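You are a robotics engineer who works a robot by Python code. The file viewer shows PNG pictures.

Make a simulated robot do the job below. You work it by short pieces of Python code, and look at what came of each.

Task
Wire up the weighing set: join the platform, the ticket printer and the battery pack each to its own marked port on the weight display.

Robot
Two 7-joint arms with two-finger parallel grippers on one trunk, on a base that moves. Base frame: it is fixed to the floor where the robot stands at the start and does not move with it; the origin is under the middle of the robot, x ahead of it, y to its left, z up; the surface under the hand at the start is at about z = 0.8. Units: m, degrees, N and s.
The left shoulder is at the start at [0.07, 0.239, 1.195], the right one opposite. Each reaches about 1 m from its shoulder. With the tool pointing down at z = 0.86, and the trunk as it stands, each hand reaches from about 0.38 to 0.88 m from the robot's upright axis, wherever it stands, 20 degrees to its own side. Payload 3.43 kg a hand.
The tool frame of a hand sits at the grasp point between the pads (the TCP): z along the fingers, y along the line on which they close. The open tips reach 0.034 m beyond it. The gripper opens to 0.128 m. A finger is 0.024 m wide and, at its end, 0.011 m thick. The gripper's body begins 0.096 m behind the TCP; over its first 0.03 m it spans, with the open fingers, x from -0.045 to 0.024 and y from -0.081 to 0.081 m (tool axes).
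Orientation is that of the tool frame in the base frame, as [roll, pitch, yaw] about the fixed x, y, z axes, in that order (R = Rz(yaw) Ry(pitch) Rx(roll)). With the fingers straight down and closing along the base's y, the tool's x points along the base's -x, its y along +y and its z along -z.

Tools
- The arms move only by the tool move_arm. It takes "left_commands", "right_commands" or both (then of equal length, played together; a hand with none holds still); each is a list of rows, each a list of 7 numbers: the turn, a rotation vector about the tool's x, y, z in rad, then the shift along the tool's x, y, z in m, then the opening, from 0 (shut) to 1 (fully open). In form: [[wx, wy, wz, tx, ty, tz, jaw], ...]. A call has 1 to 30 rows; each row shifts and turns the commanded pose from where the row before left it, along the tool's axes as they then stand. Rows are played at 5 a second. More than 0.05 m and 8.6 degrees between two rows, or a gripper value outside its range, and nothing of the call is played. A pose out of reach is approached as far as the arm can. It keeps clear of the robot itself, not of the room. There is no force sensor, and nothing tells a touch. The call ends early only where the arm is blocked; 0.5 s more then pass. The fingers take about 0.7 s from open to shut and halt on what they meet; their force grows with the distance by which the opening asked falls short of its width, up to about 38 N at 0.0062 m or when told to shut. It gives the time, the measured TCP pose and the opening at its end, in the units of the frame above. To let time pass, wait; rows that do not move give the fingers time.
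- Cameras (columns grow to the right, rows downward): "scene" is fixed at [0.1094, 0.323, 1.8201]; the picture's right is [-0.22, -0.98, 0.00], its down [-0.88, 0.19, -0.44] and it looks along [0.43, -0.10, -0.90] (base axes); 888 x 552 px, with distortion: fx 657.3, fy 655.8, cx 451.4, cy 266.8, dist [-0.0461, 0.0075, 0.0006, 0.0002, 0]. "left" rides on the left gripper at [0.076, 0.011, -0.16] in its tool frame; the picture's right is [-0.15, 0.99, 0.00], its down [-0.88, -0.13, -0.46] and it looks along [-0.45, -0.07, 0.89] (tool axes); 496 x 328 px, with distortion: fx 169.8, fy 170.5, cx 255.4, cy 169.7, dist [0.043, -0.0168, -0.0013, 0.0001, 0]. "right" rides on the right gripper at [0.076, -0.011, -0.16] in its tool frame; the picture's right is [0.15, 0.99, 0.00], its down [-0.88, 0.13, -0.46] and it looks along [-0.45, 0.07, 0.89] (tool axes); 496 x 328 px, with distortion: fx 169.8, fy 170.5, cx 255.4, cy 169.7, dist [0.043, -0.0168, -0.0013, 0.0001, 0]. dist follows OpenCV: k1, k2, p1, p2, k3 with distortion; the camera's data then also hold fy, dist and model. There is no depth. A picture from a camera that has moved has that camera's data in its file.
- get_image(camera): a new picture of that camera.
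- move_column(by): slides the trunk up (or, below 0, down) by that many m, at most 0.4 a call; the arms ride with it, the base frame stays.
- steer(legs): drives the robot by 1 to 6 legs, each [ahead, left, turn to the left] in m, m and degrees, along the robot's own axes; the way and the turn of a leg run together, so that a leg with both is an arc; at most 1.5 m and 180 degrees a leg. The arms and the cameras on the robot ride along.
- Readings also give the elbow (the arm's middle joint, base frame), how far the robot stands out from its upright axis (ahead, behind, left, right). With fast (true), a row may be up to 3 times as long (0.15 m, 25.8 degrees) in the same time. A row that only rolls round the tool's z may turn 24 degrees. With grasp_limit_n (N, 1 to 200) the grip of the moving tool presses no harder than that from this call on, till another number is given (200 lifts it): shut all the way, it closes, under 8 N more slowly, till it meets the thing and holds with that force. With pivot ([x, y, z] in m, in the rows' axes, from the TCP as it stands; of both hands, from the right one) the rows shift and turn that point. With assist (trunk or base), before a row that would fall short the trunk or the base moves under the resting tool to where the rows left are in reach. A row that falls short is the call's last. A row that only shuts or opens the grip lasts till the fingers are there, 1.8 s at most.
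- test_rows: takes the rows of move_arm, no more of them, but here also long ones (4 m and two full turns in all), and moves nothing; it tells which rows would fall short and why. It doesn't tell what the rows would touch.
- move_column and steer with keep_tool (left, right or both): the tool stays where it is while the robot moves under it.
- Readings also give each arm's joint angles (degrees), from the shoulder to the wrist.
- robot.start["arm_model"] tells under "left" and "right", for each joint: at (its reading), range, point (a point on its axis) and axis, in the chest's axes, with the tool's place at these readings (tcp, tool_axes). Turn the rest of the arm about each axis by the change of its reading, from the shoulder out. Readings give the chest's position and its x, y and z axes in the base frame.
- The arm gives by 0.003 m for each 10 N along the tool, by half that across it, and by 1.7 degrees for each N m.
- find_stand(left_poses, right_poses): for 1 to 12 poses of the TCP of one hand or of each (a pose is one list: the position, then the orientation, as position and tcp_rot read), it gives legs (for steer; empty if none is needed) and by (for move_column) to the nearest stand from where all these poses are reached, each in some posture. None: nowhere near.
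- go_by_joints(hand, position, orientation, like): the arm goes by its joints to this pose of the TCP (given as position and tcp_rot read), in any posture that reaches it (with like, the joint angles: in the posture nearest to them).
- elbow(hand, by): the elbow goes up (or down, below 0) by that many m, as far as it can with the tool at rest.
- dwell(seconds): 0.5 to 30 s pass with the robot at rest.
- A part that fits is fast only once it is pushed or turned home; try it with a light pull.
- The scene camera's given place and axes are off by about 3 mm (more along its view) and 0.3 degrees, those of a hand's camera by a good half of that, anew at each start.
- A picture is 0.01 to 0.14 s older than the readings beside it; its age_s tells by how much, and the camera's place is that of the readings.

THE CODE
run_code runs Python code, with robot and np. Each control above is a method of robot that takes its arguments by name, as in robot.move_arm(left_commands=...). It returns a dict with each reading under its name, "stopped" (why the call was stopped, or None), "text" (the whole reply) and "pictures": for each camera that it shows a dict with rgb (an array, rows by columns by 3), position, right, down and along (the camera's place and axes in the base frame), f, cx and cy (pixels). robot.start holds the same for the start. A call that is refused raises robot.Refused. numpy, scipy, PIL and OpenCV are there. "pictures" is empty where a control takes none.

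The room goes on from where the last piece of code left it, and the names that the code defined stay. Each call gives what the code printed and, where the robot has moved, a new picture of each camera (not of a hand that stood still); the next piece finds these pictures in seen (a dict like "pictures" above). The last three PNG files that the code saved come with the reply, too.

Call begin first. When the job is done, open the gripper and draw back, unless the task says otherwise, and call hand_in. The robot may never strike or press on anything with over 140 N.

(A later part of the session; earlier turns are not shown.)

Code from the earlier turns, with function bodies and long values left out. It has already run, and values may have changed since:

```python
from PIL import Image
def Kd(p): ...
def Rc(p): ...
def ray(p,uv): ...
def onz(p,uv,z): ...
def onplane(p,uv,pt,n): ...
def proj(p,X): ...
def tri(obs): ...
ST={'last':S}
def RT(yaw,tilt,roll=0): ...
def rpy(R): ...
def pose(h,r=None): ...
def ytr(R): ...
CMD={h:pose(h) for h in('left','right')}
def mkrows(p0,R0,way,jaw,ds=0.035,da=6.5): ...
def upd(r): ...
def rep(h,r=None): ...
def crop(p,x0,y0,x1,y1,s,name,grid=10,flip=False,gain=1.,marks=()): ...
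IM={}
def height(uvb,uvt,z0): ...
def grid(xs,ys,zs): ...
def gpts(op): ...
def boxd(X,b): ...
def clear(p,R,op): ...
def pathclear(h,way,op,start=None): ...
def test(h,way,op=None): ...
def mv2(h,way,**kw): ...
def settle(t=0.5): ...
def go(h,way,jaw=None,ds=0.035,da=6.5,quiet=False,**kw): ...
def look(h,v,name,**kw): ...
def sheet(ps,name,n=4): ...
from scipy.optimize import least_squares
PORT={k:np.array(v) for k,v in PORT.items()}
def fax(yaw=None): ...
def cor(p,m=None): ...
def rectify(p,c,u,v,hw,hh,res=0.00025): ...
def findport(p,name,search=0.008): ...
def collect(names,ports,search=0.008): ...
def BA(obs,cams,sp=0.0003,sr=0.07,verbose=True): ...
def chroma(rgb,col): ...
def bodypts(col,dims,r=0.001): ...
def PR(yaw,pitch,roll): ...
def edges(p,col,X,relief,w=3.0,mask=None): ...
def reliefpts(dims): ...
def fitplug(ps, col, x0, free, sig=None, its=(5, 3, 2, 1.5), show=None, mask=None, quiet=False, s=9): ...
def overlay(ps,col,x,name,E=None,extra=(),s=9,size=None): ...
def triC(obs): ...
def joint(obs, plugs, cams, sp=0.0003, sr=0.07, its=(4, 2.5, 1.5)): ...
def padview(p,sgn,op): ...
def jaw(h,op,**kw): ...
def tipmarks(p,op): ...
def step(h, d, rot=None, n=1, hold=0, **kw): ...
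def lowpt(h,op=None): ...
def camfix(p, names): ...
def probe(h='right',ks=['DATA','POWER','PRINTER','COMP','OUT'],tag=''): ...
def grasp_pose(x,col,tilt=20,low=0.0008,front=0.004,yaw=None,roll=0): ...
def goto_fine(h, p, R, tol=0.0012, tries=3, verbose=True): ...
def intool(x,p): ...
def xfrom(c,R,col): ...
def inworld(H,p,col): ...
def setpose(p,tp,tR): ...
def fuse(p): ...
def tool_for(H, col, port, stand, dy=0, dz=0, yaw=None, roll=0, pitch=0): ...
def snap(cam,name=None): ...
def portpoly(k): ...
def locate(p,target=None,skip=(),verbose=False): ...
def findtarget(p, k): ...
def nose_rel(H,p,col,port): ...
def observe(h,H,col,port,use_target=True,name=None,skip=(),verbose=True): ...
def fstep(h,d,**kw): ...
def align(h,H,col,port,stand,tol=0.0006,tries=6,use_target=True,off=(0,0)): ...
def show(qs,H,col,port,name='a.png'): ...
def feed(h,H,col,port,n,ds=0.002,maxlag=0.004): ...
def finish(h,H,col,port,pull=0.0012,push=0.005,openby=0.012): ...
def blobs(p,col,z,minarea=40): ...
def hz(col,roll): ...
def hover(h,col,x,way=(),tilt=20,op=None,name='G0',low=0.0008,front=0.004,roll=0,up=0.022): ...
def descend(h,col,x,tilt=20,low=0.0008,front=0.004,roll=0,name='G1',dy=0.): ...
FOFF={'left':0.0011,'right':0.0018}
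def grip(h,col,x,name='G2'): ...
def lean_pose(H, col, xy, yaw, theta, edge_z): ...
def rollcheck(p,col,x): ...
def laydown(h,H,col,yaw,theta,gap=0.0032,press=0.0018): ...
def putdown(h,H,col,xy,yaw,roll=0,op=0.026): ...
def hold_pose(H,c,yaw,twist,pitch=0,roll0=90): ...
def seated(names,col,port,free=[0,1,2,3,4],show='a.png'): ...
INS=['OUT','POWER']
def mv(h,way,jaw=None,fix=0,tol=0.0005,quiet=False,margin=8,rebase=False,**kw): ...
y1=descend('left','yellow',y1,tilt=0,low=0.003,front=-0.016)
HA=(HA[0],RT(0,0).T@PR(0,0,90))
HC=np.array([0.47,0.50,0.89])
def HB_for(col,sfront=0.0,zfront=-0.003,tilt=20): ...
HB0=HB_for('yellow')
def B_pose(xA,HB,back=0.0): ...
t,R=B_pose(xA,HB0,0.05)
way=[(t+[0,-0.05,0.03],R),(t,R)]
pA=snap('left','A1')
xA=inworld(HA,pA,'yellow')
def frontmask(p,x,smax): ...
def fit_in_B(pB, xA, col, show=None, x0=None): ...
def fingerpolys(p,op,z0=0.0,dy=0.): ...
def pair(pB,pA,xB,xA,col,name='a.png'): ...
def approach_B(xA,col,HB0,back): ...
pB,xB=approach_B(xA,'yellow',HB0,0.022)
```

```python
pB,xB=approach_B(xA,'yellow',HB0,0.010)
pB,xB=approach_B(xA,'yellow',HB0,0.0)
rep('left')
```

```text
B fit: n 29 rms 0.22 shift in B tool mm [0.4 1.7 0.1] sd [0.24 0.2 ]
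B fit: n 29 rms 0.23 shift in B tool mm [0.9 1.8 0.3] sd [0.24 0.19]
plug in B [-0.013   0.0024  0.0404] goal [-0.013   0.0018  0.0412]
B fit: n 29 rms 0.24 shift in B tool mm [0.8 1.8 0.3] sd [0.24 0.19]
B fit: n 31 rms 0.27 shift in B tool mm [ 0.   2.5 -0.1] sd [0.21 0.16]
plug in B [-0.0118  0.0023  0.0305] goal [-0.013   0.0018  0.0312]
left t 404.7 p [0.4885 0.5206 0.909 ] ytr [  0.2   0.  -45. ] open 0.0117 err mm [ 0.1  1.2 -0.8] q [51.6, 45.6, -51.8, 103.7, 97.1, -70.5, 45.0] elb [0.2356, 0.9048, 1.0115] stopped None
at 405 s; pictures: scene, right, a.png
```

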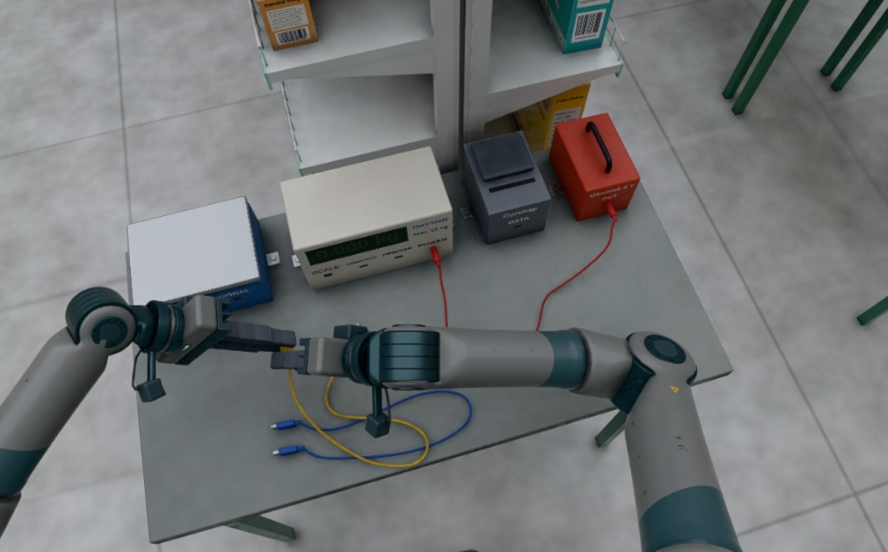

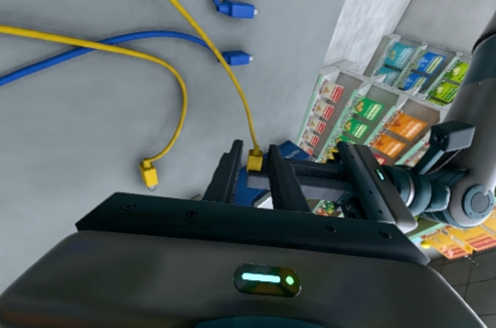

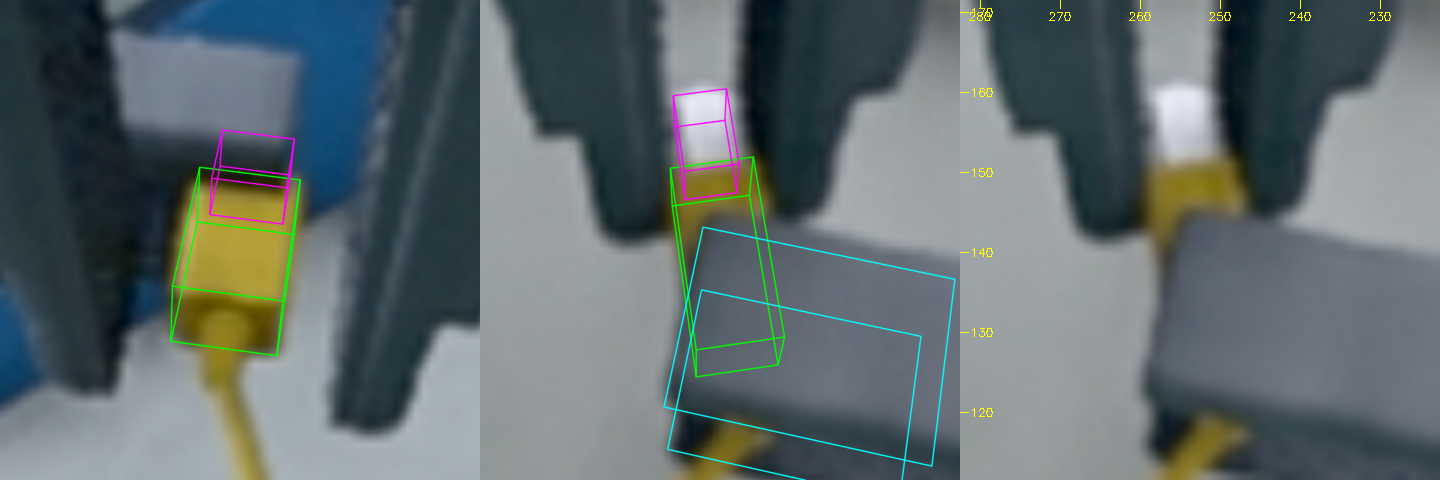

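```python
def transfer(col,xB):
    print('B closes',jaw('right',0.0));settle()
    pB=snap('right','B2');pA=snap('left','A2');xA=inworld(HA,pA,col);xB=fit_in_B(pB,xA,col,x0=None)
    HB=intool(xB,pB);print('in B',HB[0],'rel ypr',np.round(xfrom(HB[0],RT(0,20)@HB[1],col)[3:6],1))
    if ST['last']['right_opening']<0.013: raise RuntimeError('no grip')
    jaw('left',0.026);settle()
    pA1=snap('left','A3');pB1=snap('right','B3')
    R=CMD['left'][1];step('left',-R[:,2]*0.03-R[:,0]*0.008,n=3);settle()
    pA2=snap('left','A4');pB2=snap('right','B4')
    overlay([pB,pB1,pB2,pA2],col,inworld(HB,pB2,col),'a.png',size=26);return HB
HB=transfer('yellow',xB)
```

```text
B closes 0.0157
B fit: n 29 rms 0.77 shift in B tool mm [-2.3  1.6 -1.1] sd [0.55 0.36]
in B [-0.015   0.0022  0.0292] rel ypr [-0.   0.1 -0.1]
at 408 s; pictures: scene, right, left, a.png
```

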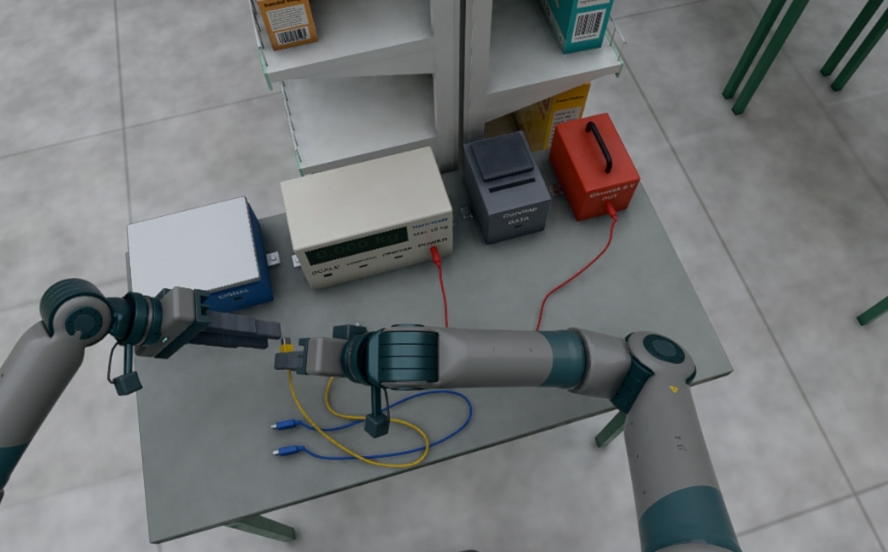

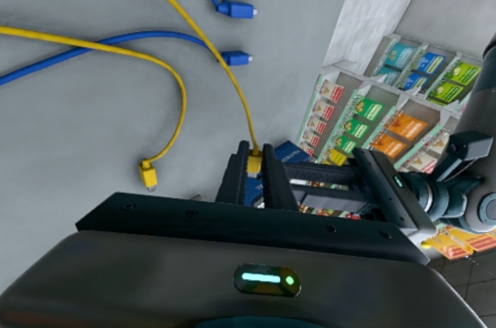

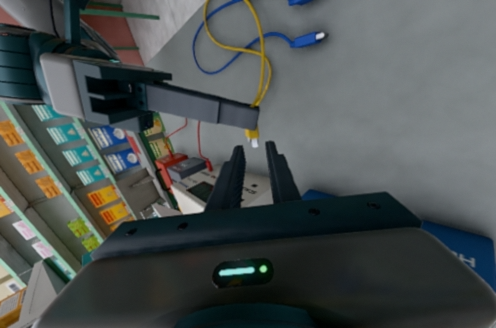

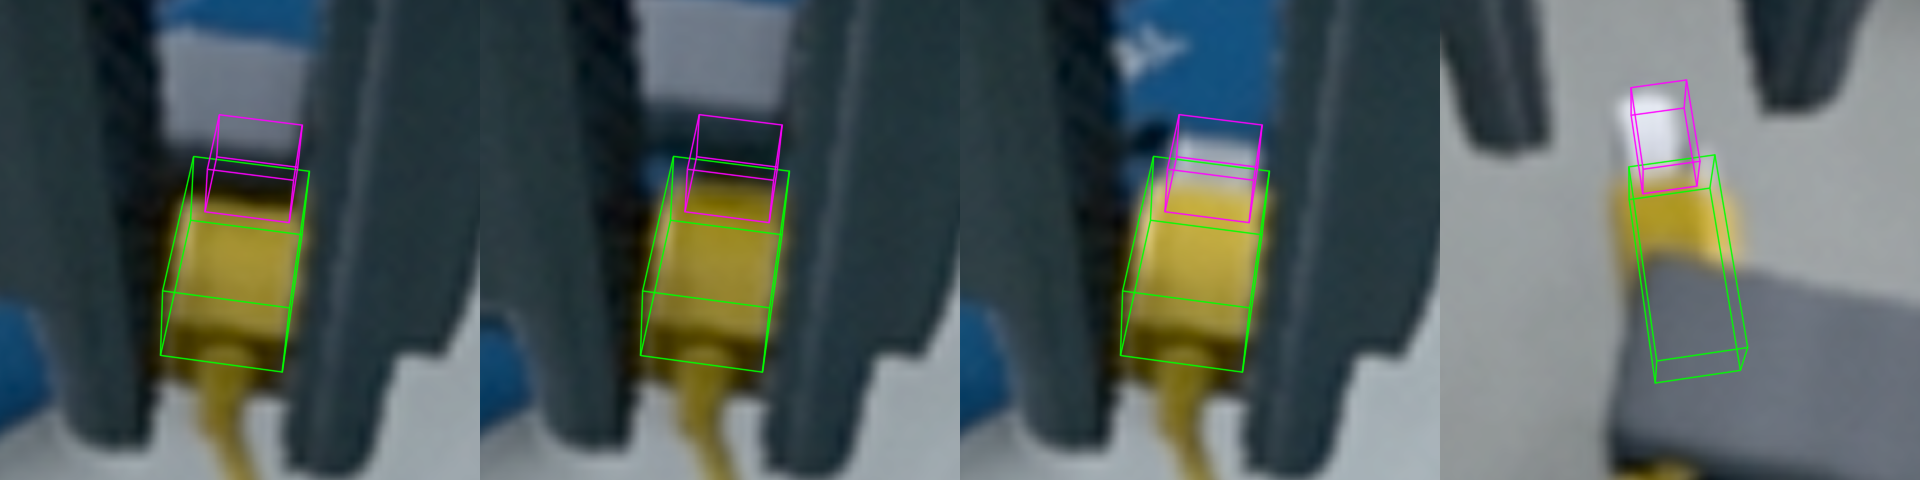

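```python
HB=(np.array([-0.0118,0.0021,0.0305]),RT(0,20).T)
pB2,pA2=IM['B4'],IM['A4'];x=inworld(HB,pB2,'yellow')
overlay([pB2,pA2],'yellow',x,'a.png',size=20,extra=fingerpolys(pB2,0.016))
```

```text
at 408 s; pictures: a.png
```

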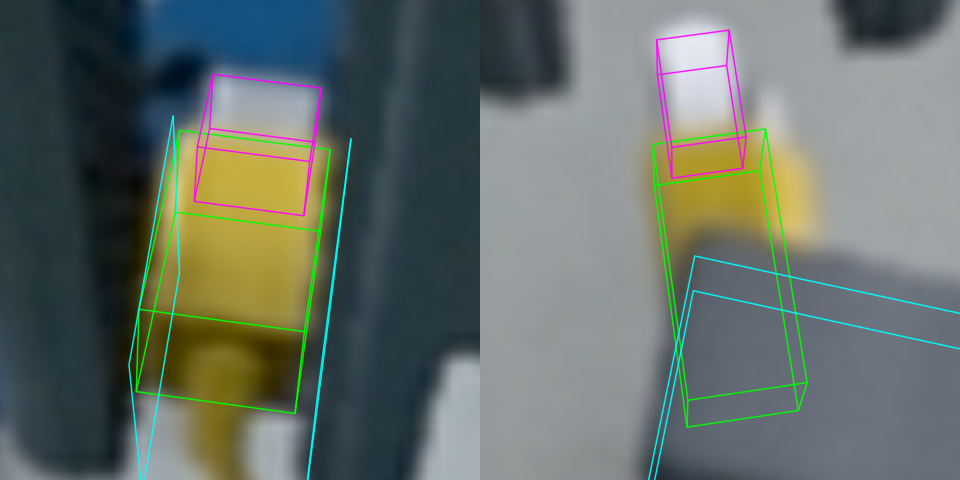

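```python
mv2('left',[((0.47,0.66,0.97),RT(0,5,-30)),((0.45,0.80,1.0),RT(0,20))])
t,R=tool_for(HB,'yellow','SIGNAL',0.016)
way=[hold_pose(HB,(0.50,0.53,0.875),2,15,roll0=0),(t,R)]
r=test('right',way);assert 'every row' in r['text']
mv2('right',way,ds=0.02);settle()
_locate=locate
def locate(p,target=None,skip=(),verbose=False): return _locate(p,target,tuple(skip)+tuple(INS),verbose)
d,x,q0=observe('right',HB,'yellow','SIGNAL')
d,x,q1=align('right',HB,'yellow','SIGNAL',0.009,off=(0.0003,-0.0005))
d,x,q1=observe('right',HB,'yellow','SIGNAL')
show([q0,q1],HB,'yellow','SIGNAL')
```

```text
left t 411.5 p [0.4504 0.7996 0.9977] ytr [ 0.1  19.9   0.28] open 0.0258 err mm [ 0.4 -0.4 -2.3] q [63.3, 72.0, -52.7, 122.5, 74.5, -90.6, 46.0] elb [0.1254, 1.0178, 1.1413] stopped None
   clear [(74.0, 'body-plat'), (90.5, 'fing-table'), (95.4, 'fing-plat')]
2 every row is in reach [(33.9, 'fing-table'), (39.8, 'fing-plat'), (67.9, 'body-disp')]
right t 414.1 p [0.5358 0.5733 0.8704] ytr [ 4.33 20.2   0.09] open 0.0157 err mm [-1.4 -0.3  0.5] q [72.8, -9.0, -82.3, 74.9, 51.0, -90.5, 76.4] elb [0.3702, 0.2382, 1.0735] stopped None
   clear [(33.9, 'fing-table'), (39.8, 'fing-plat'), (67.9, 'body-disp')]
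  locate [('SIGNAL', [-0.0, 0.01]), ('SCALE', [0.01, -0.04]), ('COMP', [0.01, -0.0]), ('PRINTER', [-0.01, 0.04])] shift [0.21 0.03 0.18] [-0.   -0.01  0.01]
nose (in,left,up) mm [-16.87   0.92   0.92] plug ypr [ 4.31 -0.16  0.05] hand-cmd [-0.9  0.7  0.8] open 0.0157
nose (in,left,up) mm [-16.87   0.9    0.91] plug ypr [ 4.31 -0.16  0.05] hand-cmd [-0.9  0.7  0.8] open 0.0157
nose (in,left,up) mm [-7.67  0.52 -2.18] plug ypr [ 4.42 -0.1  -0.16] hand-cmd [ 0.4  0.8 -1.2] open 0.0157
nose (in,left,up) mm [-9.33  0.45 -0.96] plug ypr [ 4.41 -0.14 -0.13] hand-cmd [ 0.1  0.9 -1.3] open 0.0157
  locate [('SIGNAL', [-0.03, -0.16]), ('SCALE', [0.12, 0.32]), ('COMP', [0.01, 0.16]), ('PRINTER', [-0.07, 0.0])] shift [-0.12 -0.36 -0.8 ] [-0.17  0.01  0.1 ]
nose (in,left,up) mm [-9.32  0.42 -0.97] plug ypr [ 4.41 -0.14 -0.12] hand-cmd [ 0.1  0.8 -1.3] open 0.0157
at 416 s; pictures: scene, right, left, a.png
```

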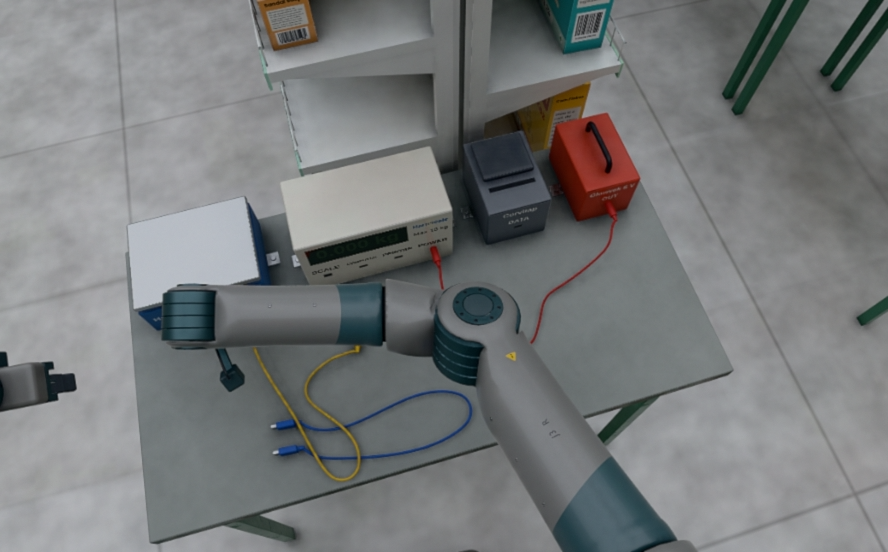

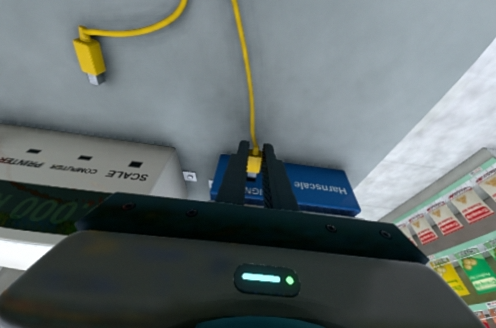

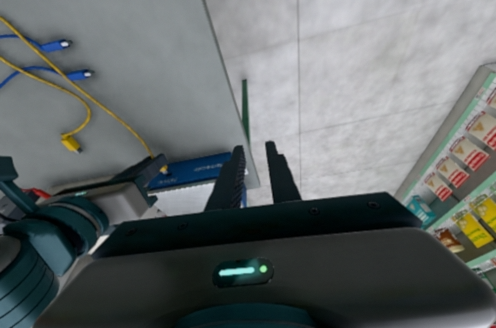

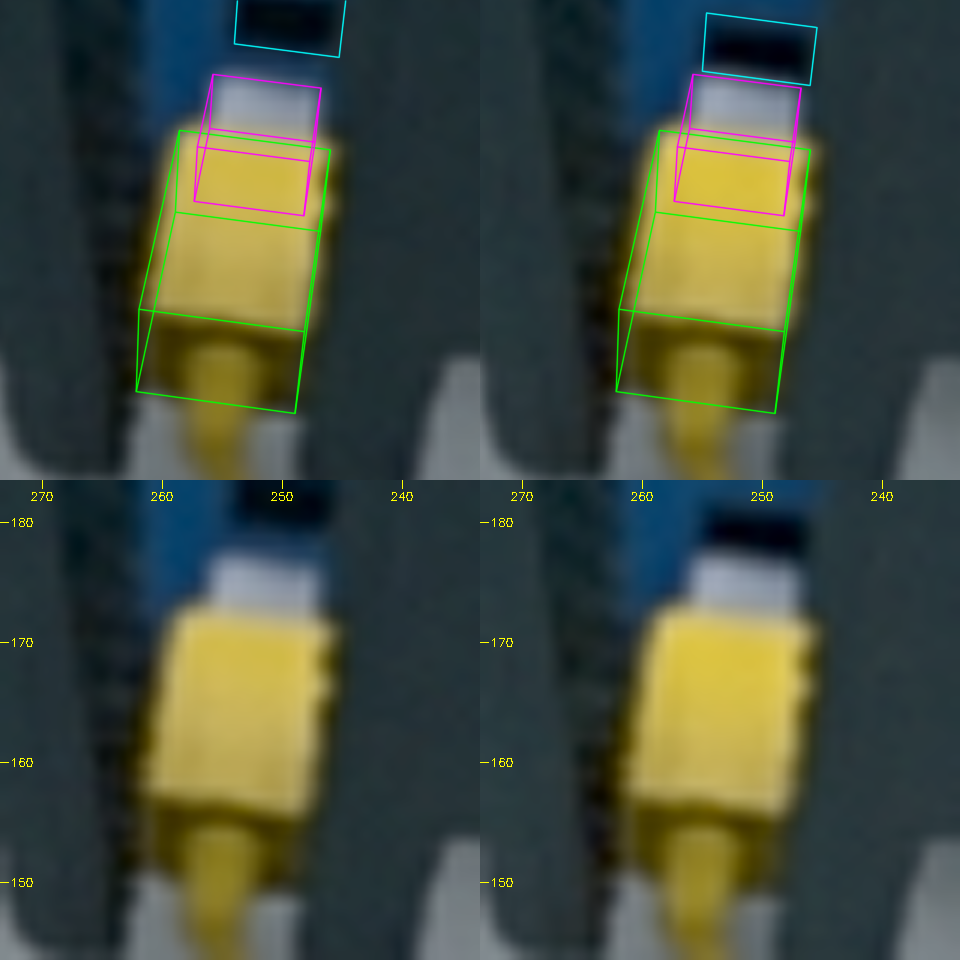

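```python
d,x,q1=align('right',HB,'yellow','SIGNAL',0.003,use_target=False,off=(0.0003,-0.0005),tol=0.0005)
qs=feed('right',HB,'yellow','SIGNAL',6,maxlag=0.0045)
show([q1,qs[1],qs[-2],qs[-1]] if len(qs)>2 else qs,HB,'yellow','SIGNAL')
```

```text
nose (in,left,up) mm [-9.13  0.86 -0.01] plug ypr [ 4.3  -0.16  0.03] hand-cmd [ 0.3  1.3 -0.3] open 0.0157
nose (in,left,up) mm [-3.55  0.23 -0.35] plug ypr [ 4.27 -0.05 -0.03] hand-cmd [-0.2  1.1 -0.2] open 0.0157
nose (in,left,up) mm [-2.01  0.35 -0.08] plug ypr [ 4.24 -0.07  0.01] hand-cmd [-0.7  1.3  0. ] open 0.0157
nose (in,left,up) mm [-0.18 -0.07 -0.51] plug ypr [ 4.26 -0.04 -0.  ] hand-cmd [-0.9  0.8 -0.4] open 0.0157
nose (in,left,up) mm [ 1.49  0.35 -1.27] plug ypr [ 4.31  0.1  -0.09] hand-cmd [-1.1  1.3 -1. ] open 0.0157
nose (in,left,up) mm [ 2.43  0.41 -1.02] plug ypr [4.42 0.19 0.01] hand-cmd [-2.2  1.2 -0.7] open 0.0157
nose (in,left,up) mm [ 5.04  0.74 -0.83] plug ypr [4.29 0.12 0.03] hand-cmd [-1.6  1.6 -0.6] open 0.0157
nose (in,left,up) mm [ 5.6   1.13 -0.47] plug ypr [4.37 0.32 0.08] hand-cmd [-2.9  1.9 -0.1] open 0.0157
at 421 s; pictures: scene, right, a.png
```

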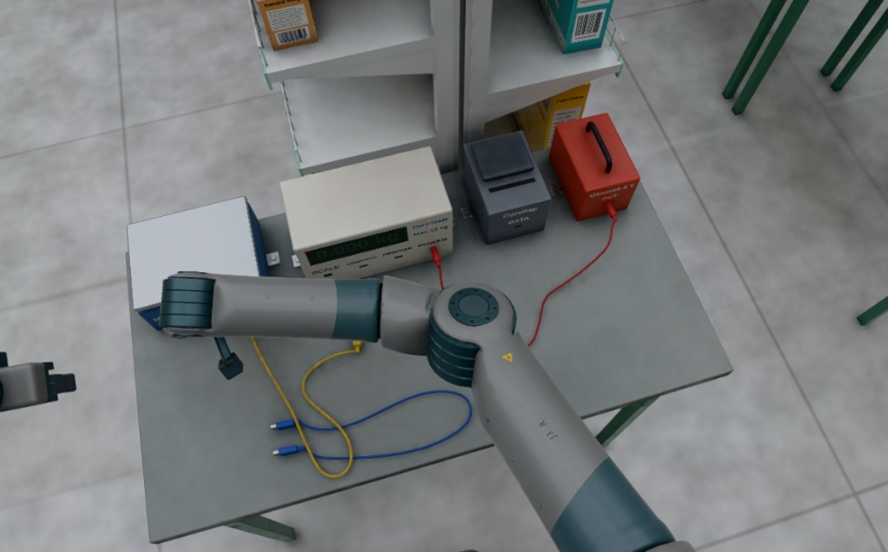

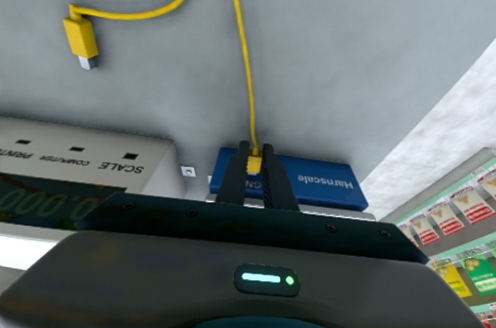

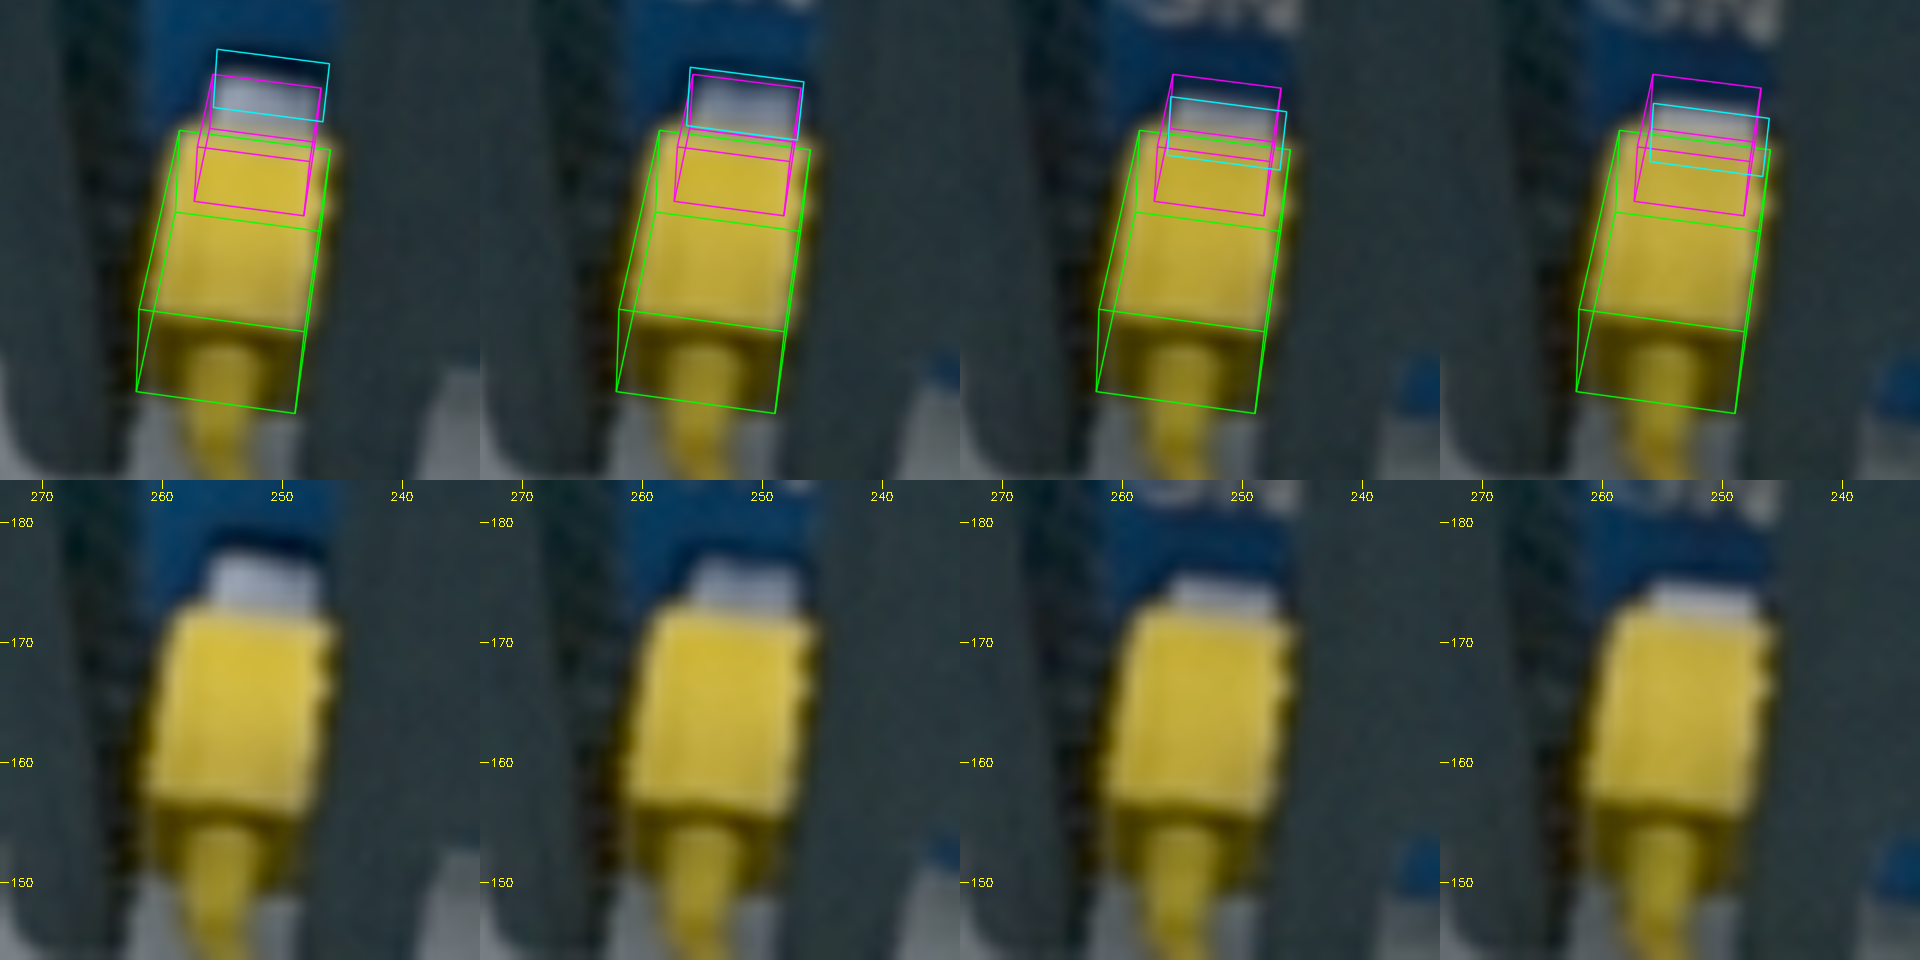

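```python
qs=feed('right',HB,'yellow','SIGNAL',7,maxlag=0.0062)
show(qs[-4:],HB,'yellow','SIGNAL')
```

```text
nose (in,left,up) mm [ 6.76  0.69 -1.02] plug ypr [4.39 0.34 0.06] hand-cmd [-3.8  1.5 -0.6] open 0.0157
nose (in,left,up) mm [ 7.66  1.33 -0.38] plug ypr [4.28 0.49 0.04] hand-cmd [-4.8  2.2  0.2] open 0.0157
nose (in,left,up) mm [10.73  1.27 -0.64] plug ypr [4.28 0.41 0.  ] hand-cmd [-3.8  2.2 -0.1] open 0.0157
nose (in,left,up) mm [11.87  1.34 -0.65] plug ypr [4.28 0.55 0.01] hand-cmd [-4.6  2.2 -0. ] open 0.0157
nose (in,left,up) mm [11.97  1.19 -1.04] plug ypr [ 4.23  1.03 -0.04] hand-cmd [-6.3  2.1 -0. ] open 0.0157
lagging
at 425 s; pictures: scene, right, a.png
```

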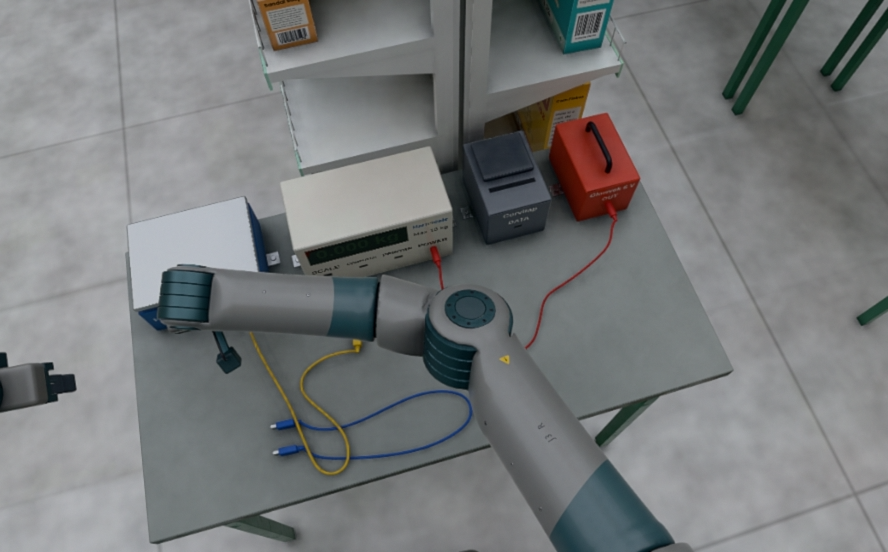

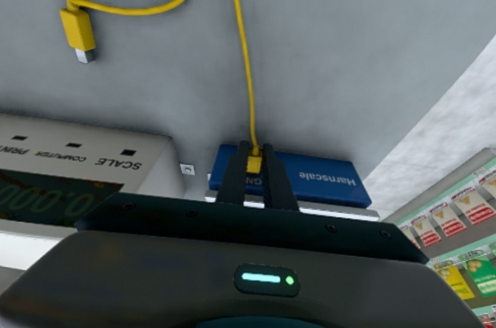

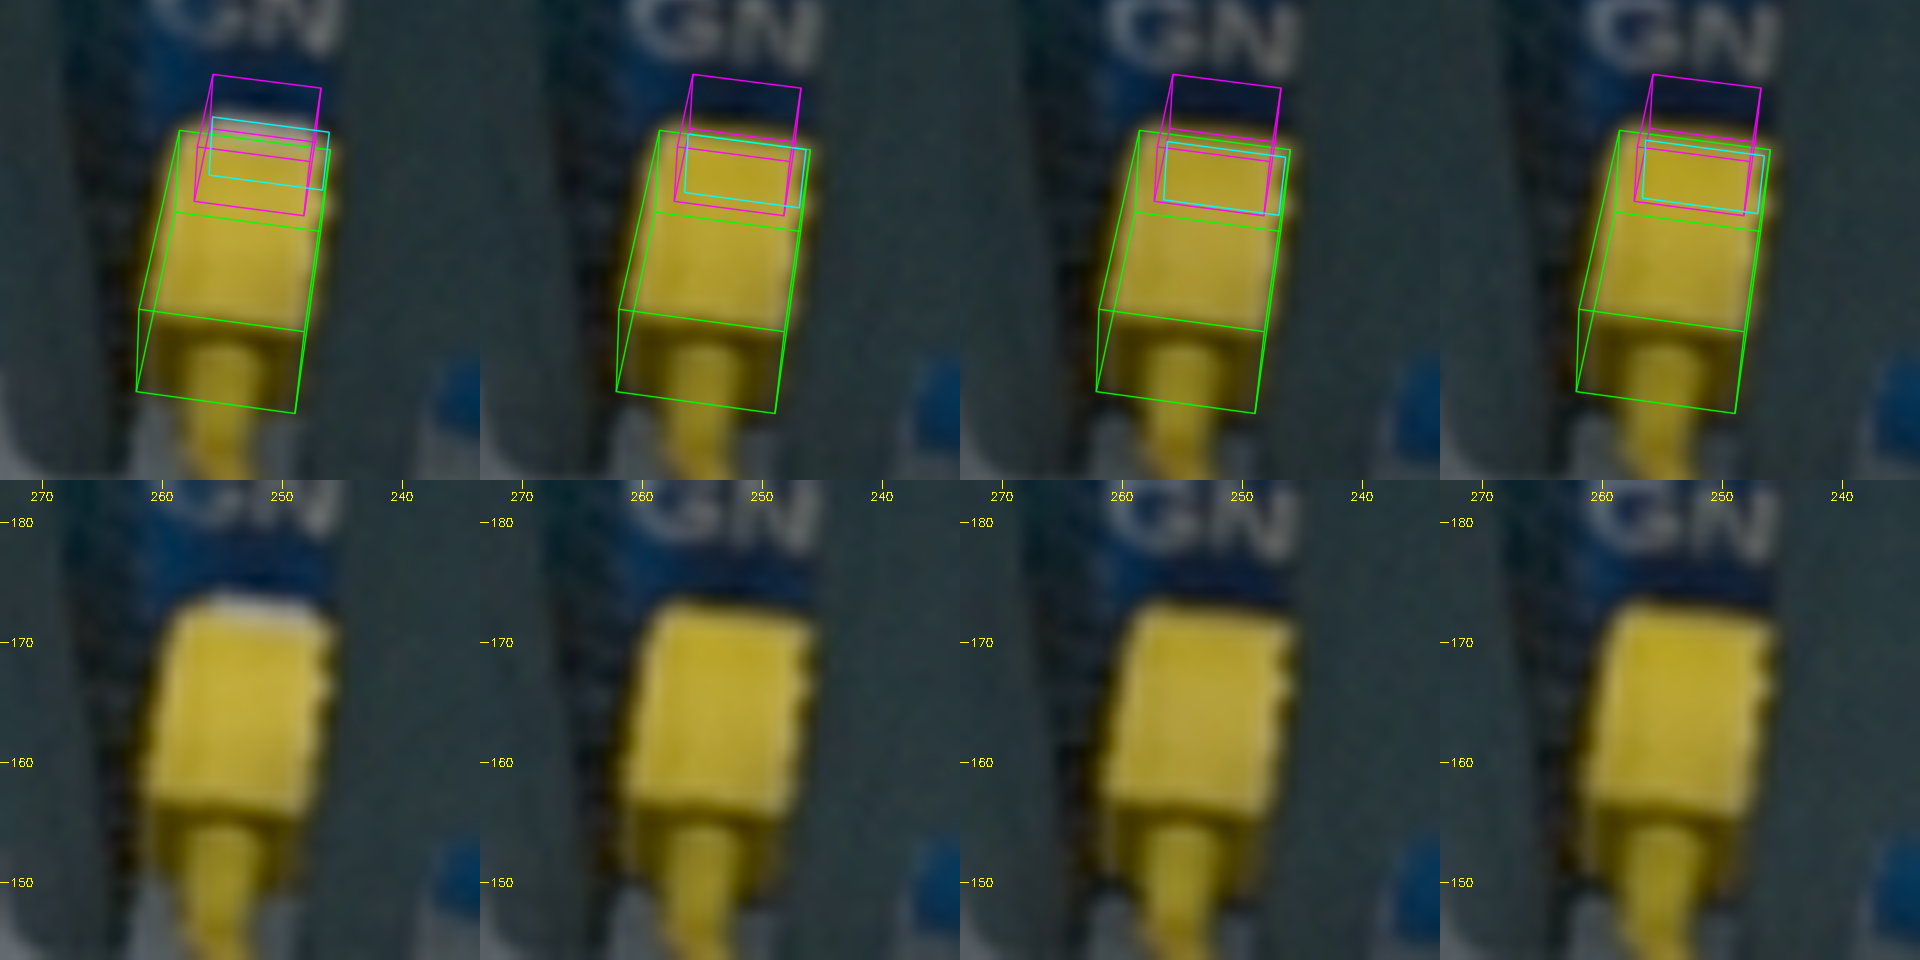

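```python
fstep('right',[0,0.001,0],hold=1)
qs=feed('right',HB,'yellow','SIGNAL',1,ds=0.0015,maxlag=0.0062)
finish('right',HB,'yellow','SIGNAL',push=0.006)
INS.append('SIGNAL')
p=snap('right','I0')
fstep('right',[-0.004,0,0.018],n=2);fstep('right',[-0.02,0,0.03],n=2)
p2=look('right',[((0.53,0.56,0.93),RT(40,30)),((0.555,0.57,0.925),RT(70,42))],'I1');u=proj(cor(p2),PORT['SIGNAL'])
Image.fromarray(np.hstack([crop(p,229,135,279,185,12,None,flip=True,gain=1.4),crop(p2,int(u[0])-20,int(u[1])-30,int(u[0])+40,int(u[1])+20,12,None,flip=True,gain=1.4)])).save('b.png')
```

```text
nose (in,left,up) mm [12.14  1.21 -1.04] plug ypr [ 4.16  1.15 -0.18] hand-cmd [-7.5  1.3  0.1] open 0.0157
lagging
nose (in,left,up) mm [12.15  1.2  -1.04] plug ypr [ 4.16  1.15 -0.18] hand-cmd [-7.5  1.3  0.1] open 0.0157
relaxed
nose (in,left,up) mm [12.11  1.4  -0.74] plug ypr [ 4.21  0.41 -0.03] hand-cmd [-0.9  1.4 -0.2] open 0.0157
pulled
nose (in,left,up) mm [12.07  1.16 -0.91] plug ypr [ 4.34 -0.17  0.05] hand-cmd [ 0.6  1.  -0.9] open 0.0157
pushed
nose (in,left,up) mm [12.21  1.24 -1.03] plug ypr [ 4.18  0.88 -0.22] hand-cmd [-6.1  1.3 -0.2] open 0.0157
relaxed
nose (in,left,up) mm [12.29  1.12 -1.16] plug ypr [ 4.19  0.57 -0.19] hand-cmd [-1.1  1.2 -0.5] open 0.0157
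right t 436.0 p [0.556  0.5708 0.9247] ytr [69.47 42.   -0.15] open 0.0279 err mm [ 1.   0.8 -0.3] q [73.7, 8.9, -80.6, 87.0, 68.2, -53.8, 7.5] elb [0.3853, 0.1018, 1.0812] stopped None
at 436 s; pictures: scene, right, b.png
```

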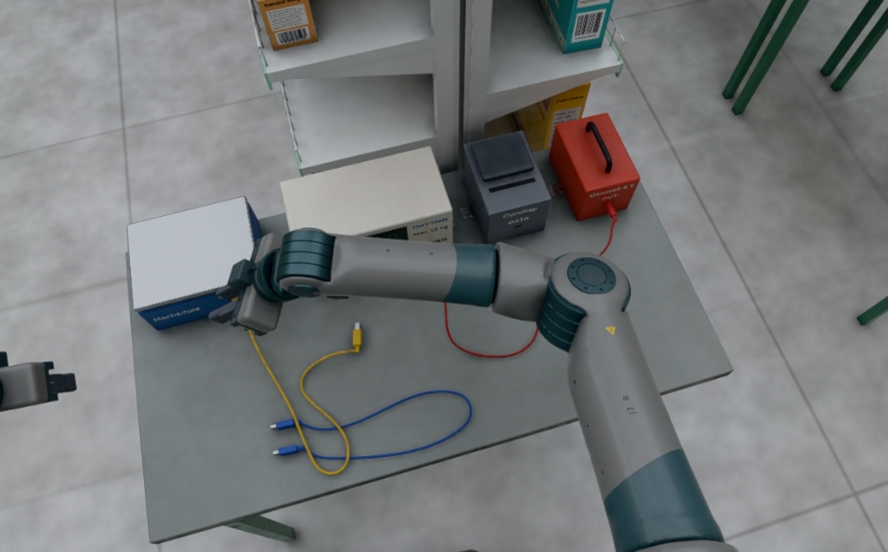

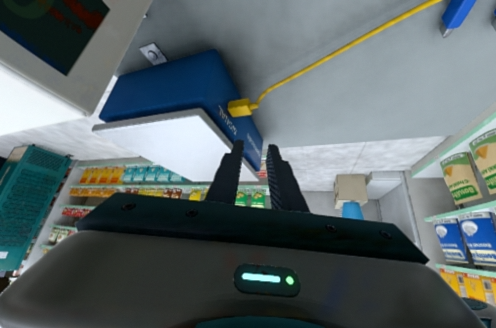

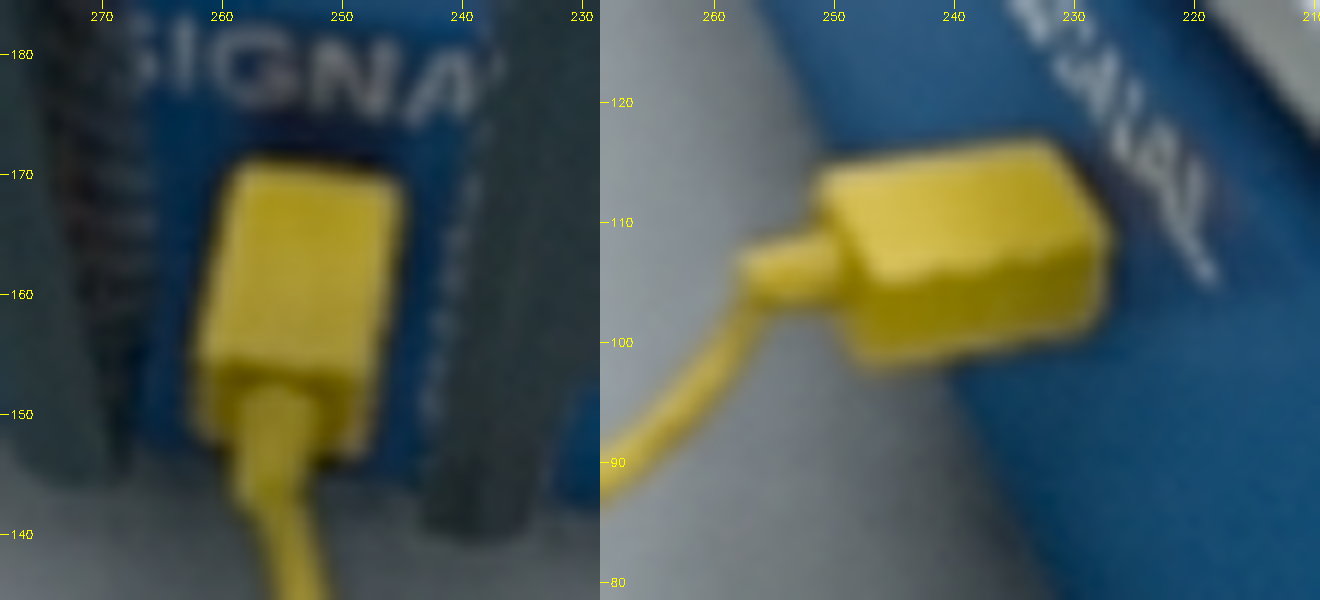

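```python
mv2('right',[((0.50,0.45,0.97),RT(35,25)),((0.47,0.20,0.99),RT(5,20,15))])
s=snap('scene');bl=blobs(s,'yellow',0.808);print(bl);X,a,_=min(bl,key=lambda b:b[0][0])
a=a-180 if a>90 else a
y2=hover('left','yellow',[X[0],X[1],0,a,0,90],way=[((0.48,0.55,0.98),RT(0,10))],tilt=0,op=0.028,low=0.003,front=-0.016,up=0.02)
y2=fitplug([IM['G0']],'yellow',y2[:6],[0,1,3]);rollcheck(IM['G0'],'yellow',y2)
y2=descend('left','yellow',y2,tilt=0,low=0.003,front=-0.016)
```

```text
right t 439.4 p [0.4696 0.1996 0.9903] ytr [ 4.99 19.91 15.09] open 0.0279 err mm [-0.4 -0.4  0.3] q [75.8, 49.8, -69.0, 124.7, 75.1, -82.1, 69.6] elb [0.2613, -0.169, 1.1269] stopped None
   clear [(19.0, 'fing-plat'), (35.8, 'body-disp'), (59.2, 'fing-disp')]
[(array([0.6022, 0.5885, 0.808 ]), np.float64(5.667196776471513), 205), (array([0.5049, 0.4019, 0.808 ]), np.float64(174.221999614877), 160)]
4 every row is in reach [(3.0, 'fing-table'), (35.6, 'body-disp'), (69.3, 'body-plat')]
left t 445.2 p [0.5211 0.4004 0.8557] ytr [-6.  -0.   0.3] open 0.0277 err mm [-0.7  0.2 -1.3] q [72.4, 16.3, -79.1, 89.1, 72.7, -95.5, 64.5] elb [0.374, 0.704, 1.075] stopped None
yellow c [0.5051 0.4008 0.808 ] ypr [-6.6  0.  90. ] dims [26. 16. 12.] n [57] rms 0.12 sd [0.16 0.08 0.38]
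yellow c [0.5051 0.4008 0.808 ] ypr [-6.7  0.  90. ] dims [26. 16. 12.] n [57] rms 0.11 sd [0.16 0.08 0.38]
yellow c [0.5051 0.4008 0.808 ] ypr [-6.7  0.  90. ] dims [26. 16. 12.] n [57] rms 0.11 sd [0.16 0.08 0.38]
yellow c [0.5065 0.4005 0.806 ] ypr [-6.7  0.   0. ] dims [26. 16. 12.] n [60] rms 0.91 sd [0.17 0.31 4.87]
[(3.0, 'fing-table'), (34.3, 'body-disp'), (71.1, 'body-plat')]
yellow c [0.5052 0.4018 0.808 ] ypr [-6.4  0.  90. ] dims [26. 16. 12.] n [61] rms 0.33 sd [0.16 0.09 0.44]
low 0.8030 in tool [0.016  0.0021 0.0292] [-6.48 -0.28  0.44]
at 447 s; pictures: scene, right, left, a.png
```

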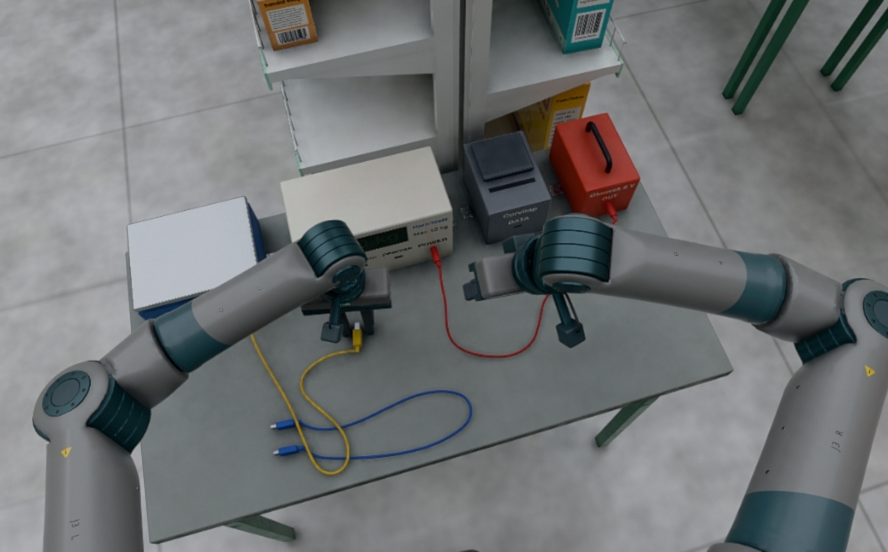

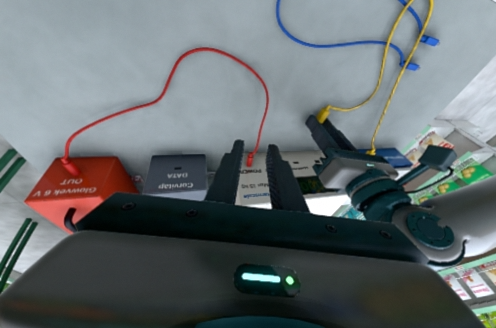

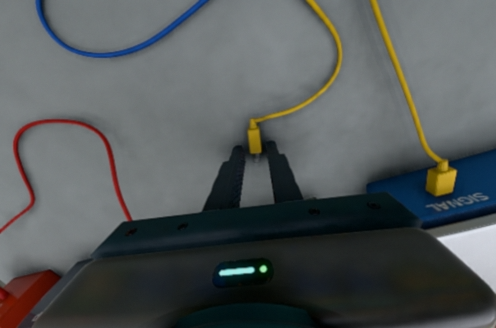

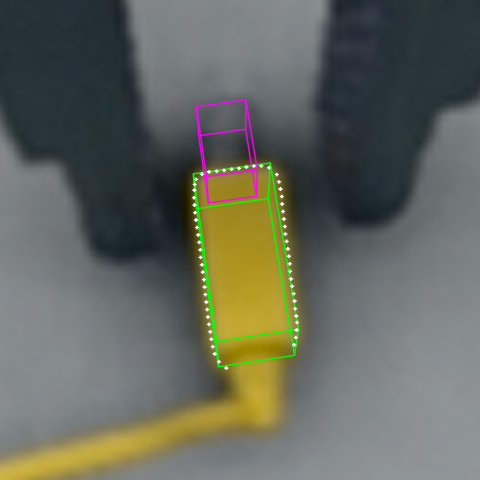

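```python
step('left',-CMD['left'][1][:,0]*0.002,hold=2)
HA=grip('left','yellow',y2);HA=(HA[0],RT(0,0).T@PR(0,0,90))
def present(col,HC,via,HB0):
    global xA
    step('left',[0,0,0.015],n=2)
    way=list(via)+[hold_pose(HA,HC,0,-45)]
    r=test('left',way);assert 'every row' in r['text']
    pA=look('left',way,'A0',ds=0.02);xA=inworld(HA,pA,col)
    t,R=B_pose(xA,HB0,0.05);jaw('right',0.030)
    way=[(t+[0,-0.05,0.03],R),(t,R)]
    r=test('right',way+[B_pose(xA,HB0)]);assert 'every row' in r['text']
    look('right',way,'B0',ds=0.025)
    pA=snap('left','A1');xA=inworld(HA,pA,col)
    return approach_B(xA,col,HB0,0.020)
pB,xB=present('yellow',np.array([0.48,0.43,0.89]),[hold_pose(HA,(0.495,0.41,0.86),-4,-15)],HB0)
```

```text
opening 0.0118
yellow c [0.5059 0.4003 0.808 ] ypr [-6.5  0.  90. ] dims [26. 16. 12.] n [62] rms 0.44 sd [0.16 0.1 ]
in tool [0.018  0.001  0.0288]
2 every row is in reach [(21.6, 'fing-table'), (36.0, 'body-disp'), (62.6, 'body-plat')]
left t 452.6 p [0.4967 0.4507 0.9098] ytr [  0.1   0.  -44.9] open 0.0118 err mm [-1.3  1.1 -1.2] q [55.1, 38.8, -56.3, 103.1, 92.4, -68.3, 51.6] elb [0.2703, 0.8659, 1.0067] stopped None
3 every row is in reach [(61.2, 'fing-table'), (102.7, 'body-table'), (130.7, 'fing-disp')]
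right t 457.1 p [0.4395 0.3808 0.9401] ytr [ 0.09 20.18 45.09] open 0.0298 err mm [0.6 2.  2. ] q [57.1, 36.9, -66.3, 127.9, 53.6, -61.5, 92.4] elb [0.281, -0.0977, 1.0071] stopped None
B fit: n 26 rms 0.22 shift in B tool mm [0.4 2.2 0.1] sd [0.32 0.24]
B fit: n 29 rms 0.20 shift in B tool mm [0.8 2.3 0.2] sd [0.23 0.2 ]
plug in B [-0.0139  0.0026  0.0514] goal [-0.013   0.0018  0.0512]
at 458 s; pictures: scene, right, left, a.png
```

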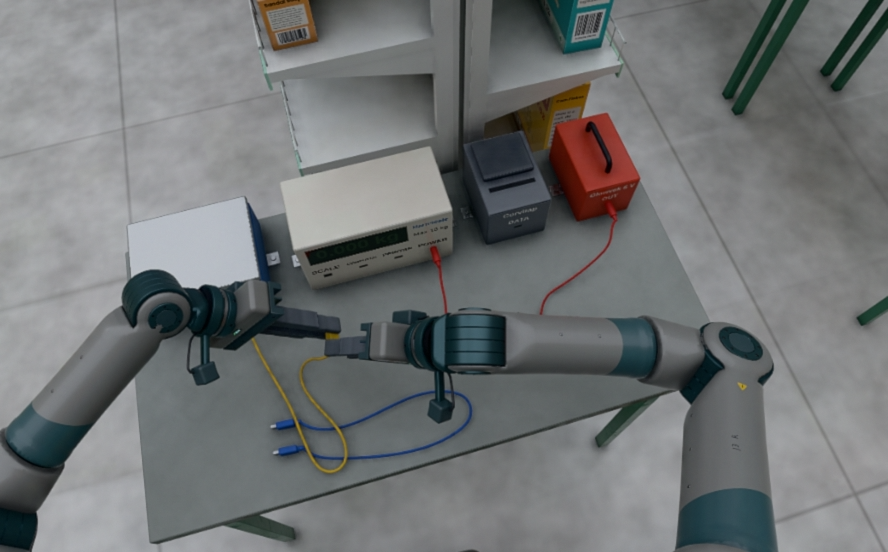

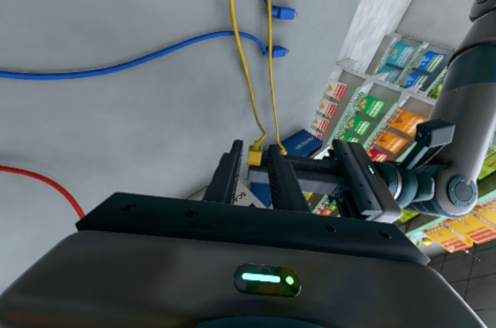

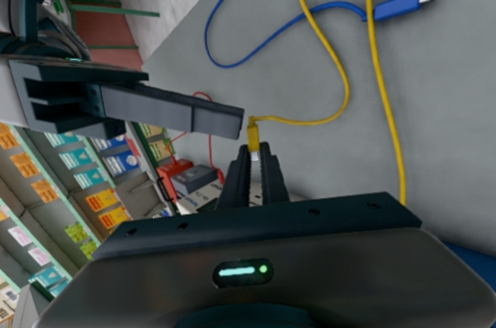

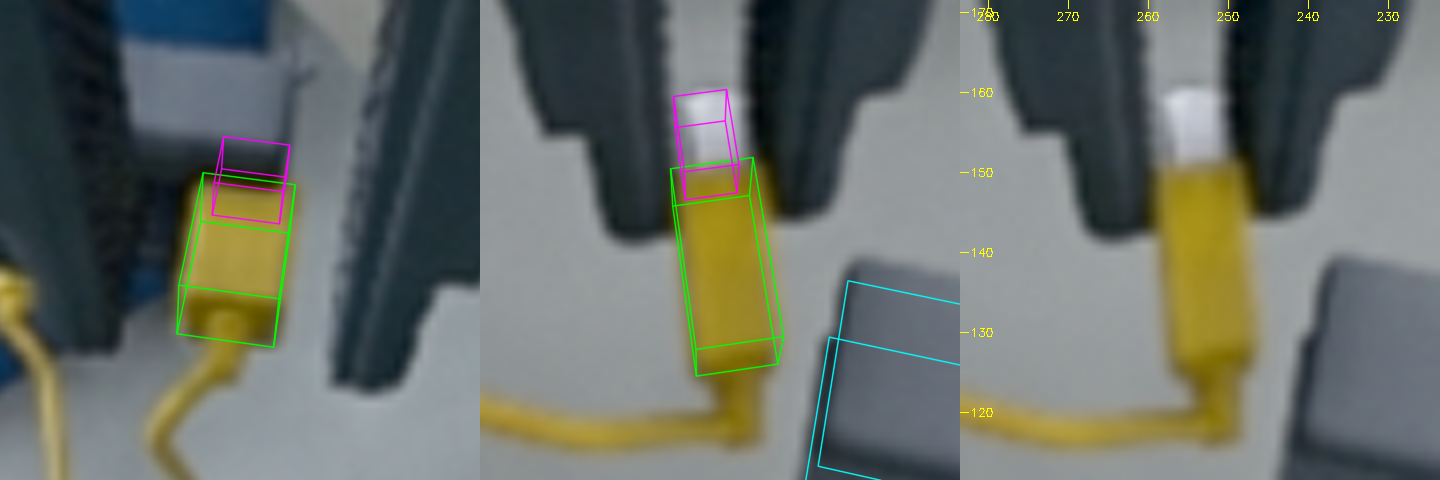

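```python
def transfer(col,pB,xB):
    H=intool(xB,pB);HB=(np.array([H[0][0],0.0021,H[0][2]]),RT(0,20).T);print('rel ypr',np.round(xfrom(H[0],RT(0,20)@H[1],col)[3:6],1))
    print('B closes',jaw('right',0.0));settle()
    if not 0.0145<ST['last']['right_opening']<0.017: raise RuntimeError('no grip')
    jaw('left',0.026);settle()
    R=CMD['left'][1];step('left',-R[:,2]*0.03-R[:,0]*0.008,n=3);settle()
    pA2=snap('left','A4');pB2=snap('right','B4')
    overlay([pB2,pA2],col,inworld(HB,pB2,col),'b.png',size=20,extra=fingerpolys(pB2,0.016));return HB
pB,xB=approach_B(xA,'yellow',HB0,0.008)
pB,xB=approach_B(xA,'yellow',HB0,0.0)
e=intool(xB,pB)[0]-HB0[0];print(e)
if abs(e[1])<0.0012 and np.abs(e).max()<0.002: HB=transfer('yellow',pB,xB)
```

```text
B fit: n 29 rms 0.21 shift in B tool mm [0.8 2.3 0.3] sd [0.23 0.19]
B fit: n 29 rms 0.20 shift in B tool mm [0.6 2.2 0.2] sd [0.23 0.18]
plug in B [-0.0136  0.0026  0.0394] goal [-0.013   0.0018  0.0392]
B fit: n 29 rms 0.21 shift in B tool mm [0.6 2.2 0.2] sd [0.23 0.19]
B fit: n 31 rms 0.25 shift in B tool mm [0.8 2.  0.3] sd [0.23 0.18]
plug in B [-0.0132  0.0013  0.0298] goal [-0.013   0.0018  0.0312]
[-0.0002 -0.0005 -0.0014]
rel ypr [ 0.   0.1 -0. ]
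B closes 0.016
at 464 s; pictures: scene, right, left, a.png, b.png
```

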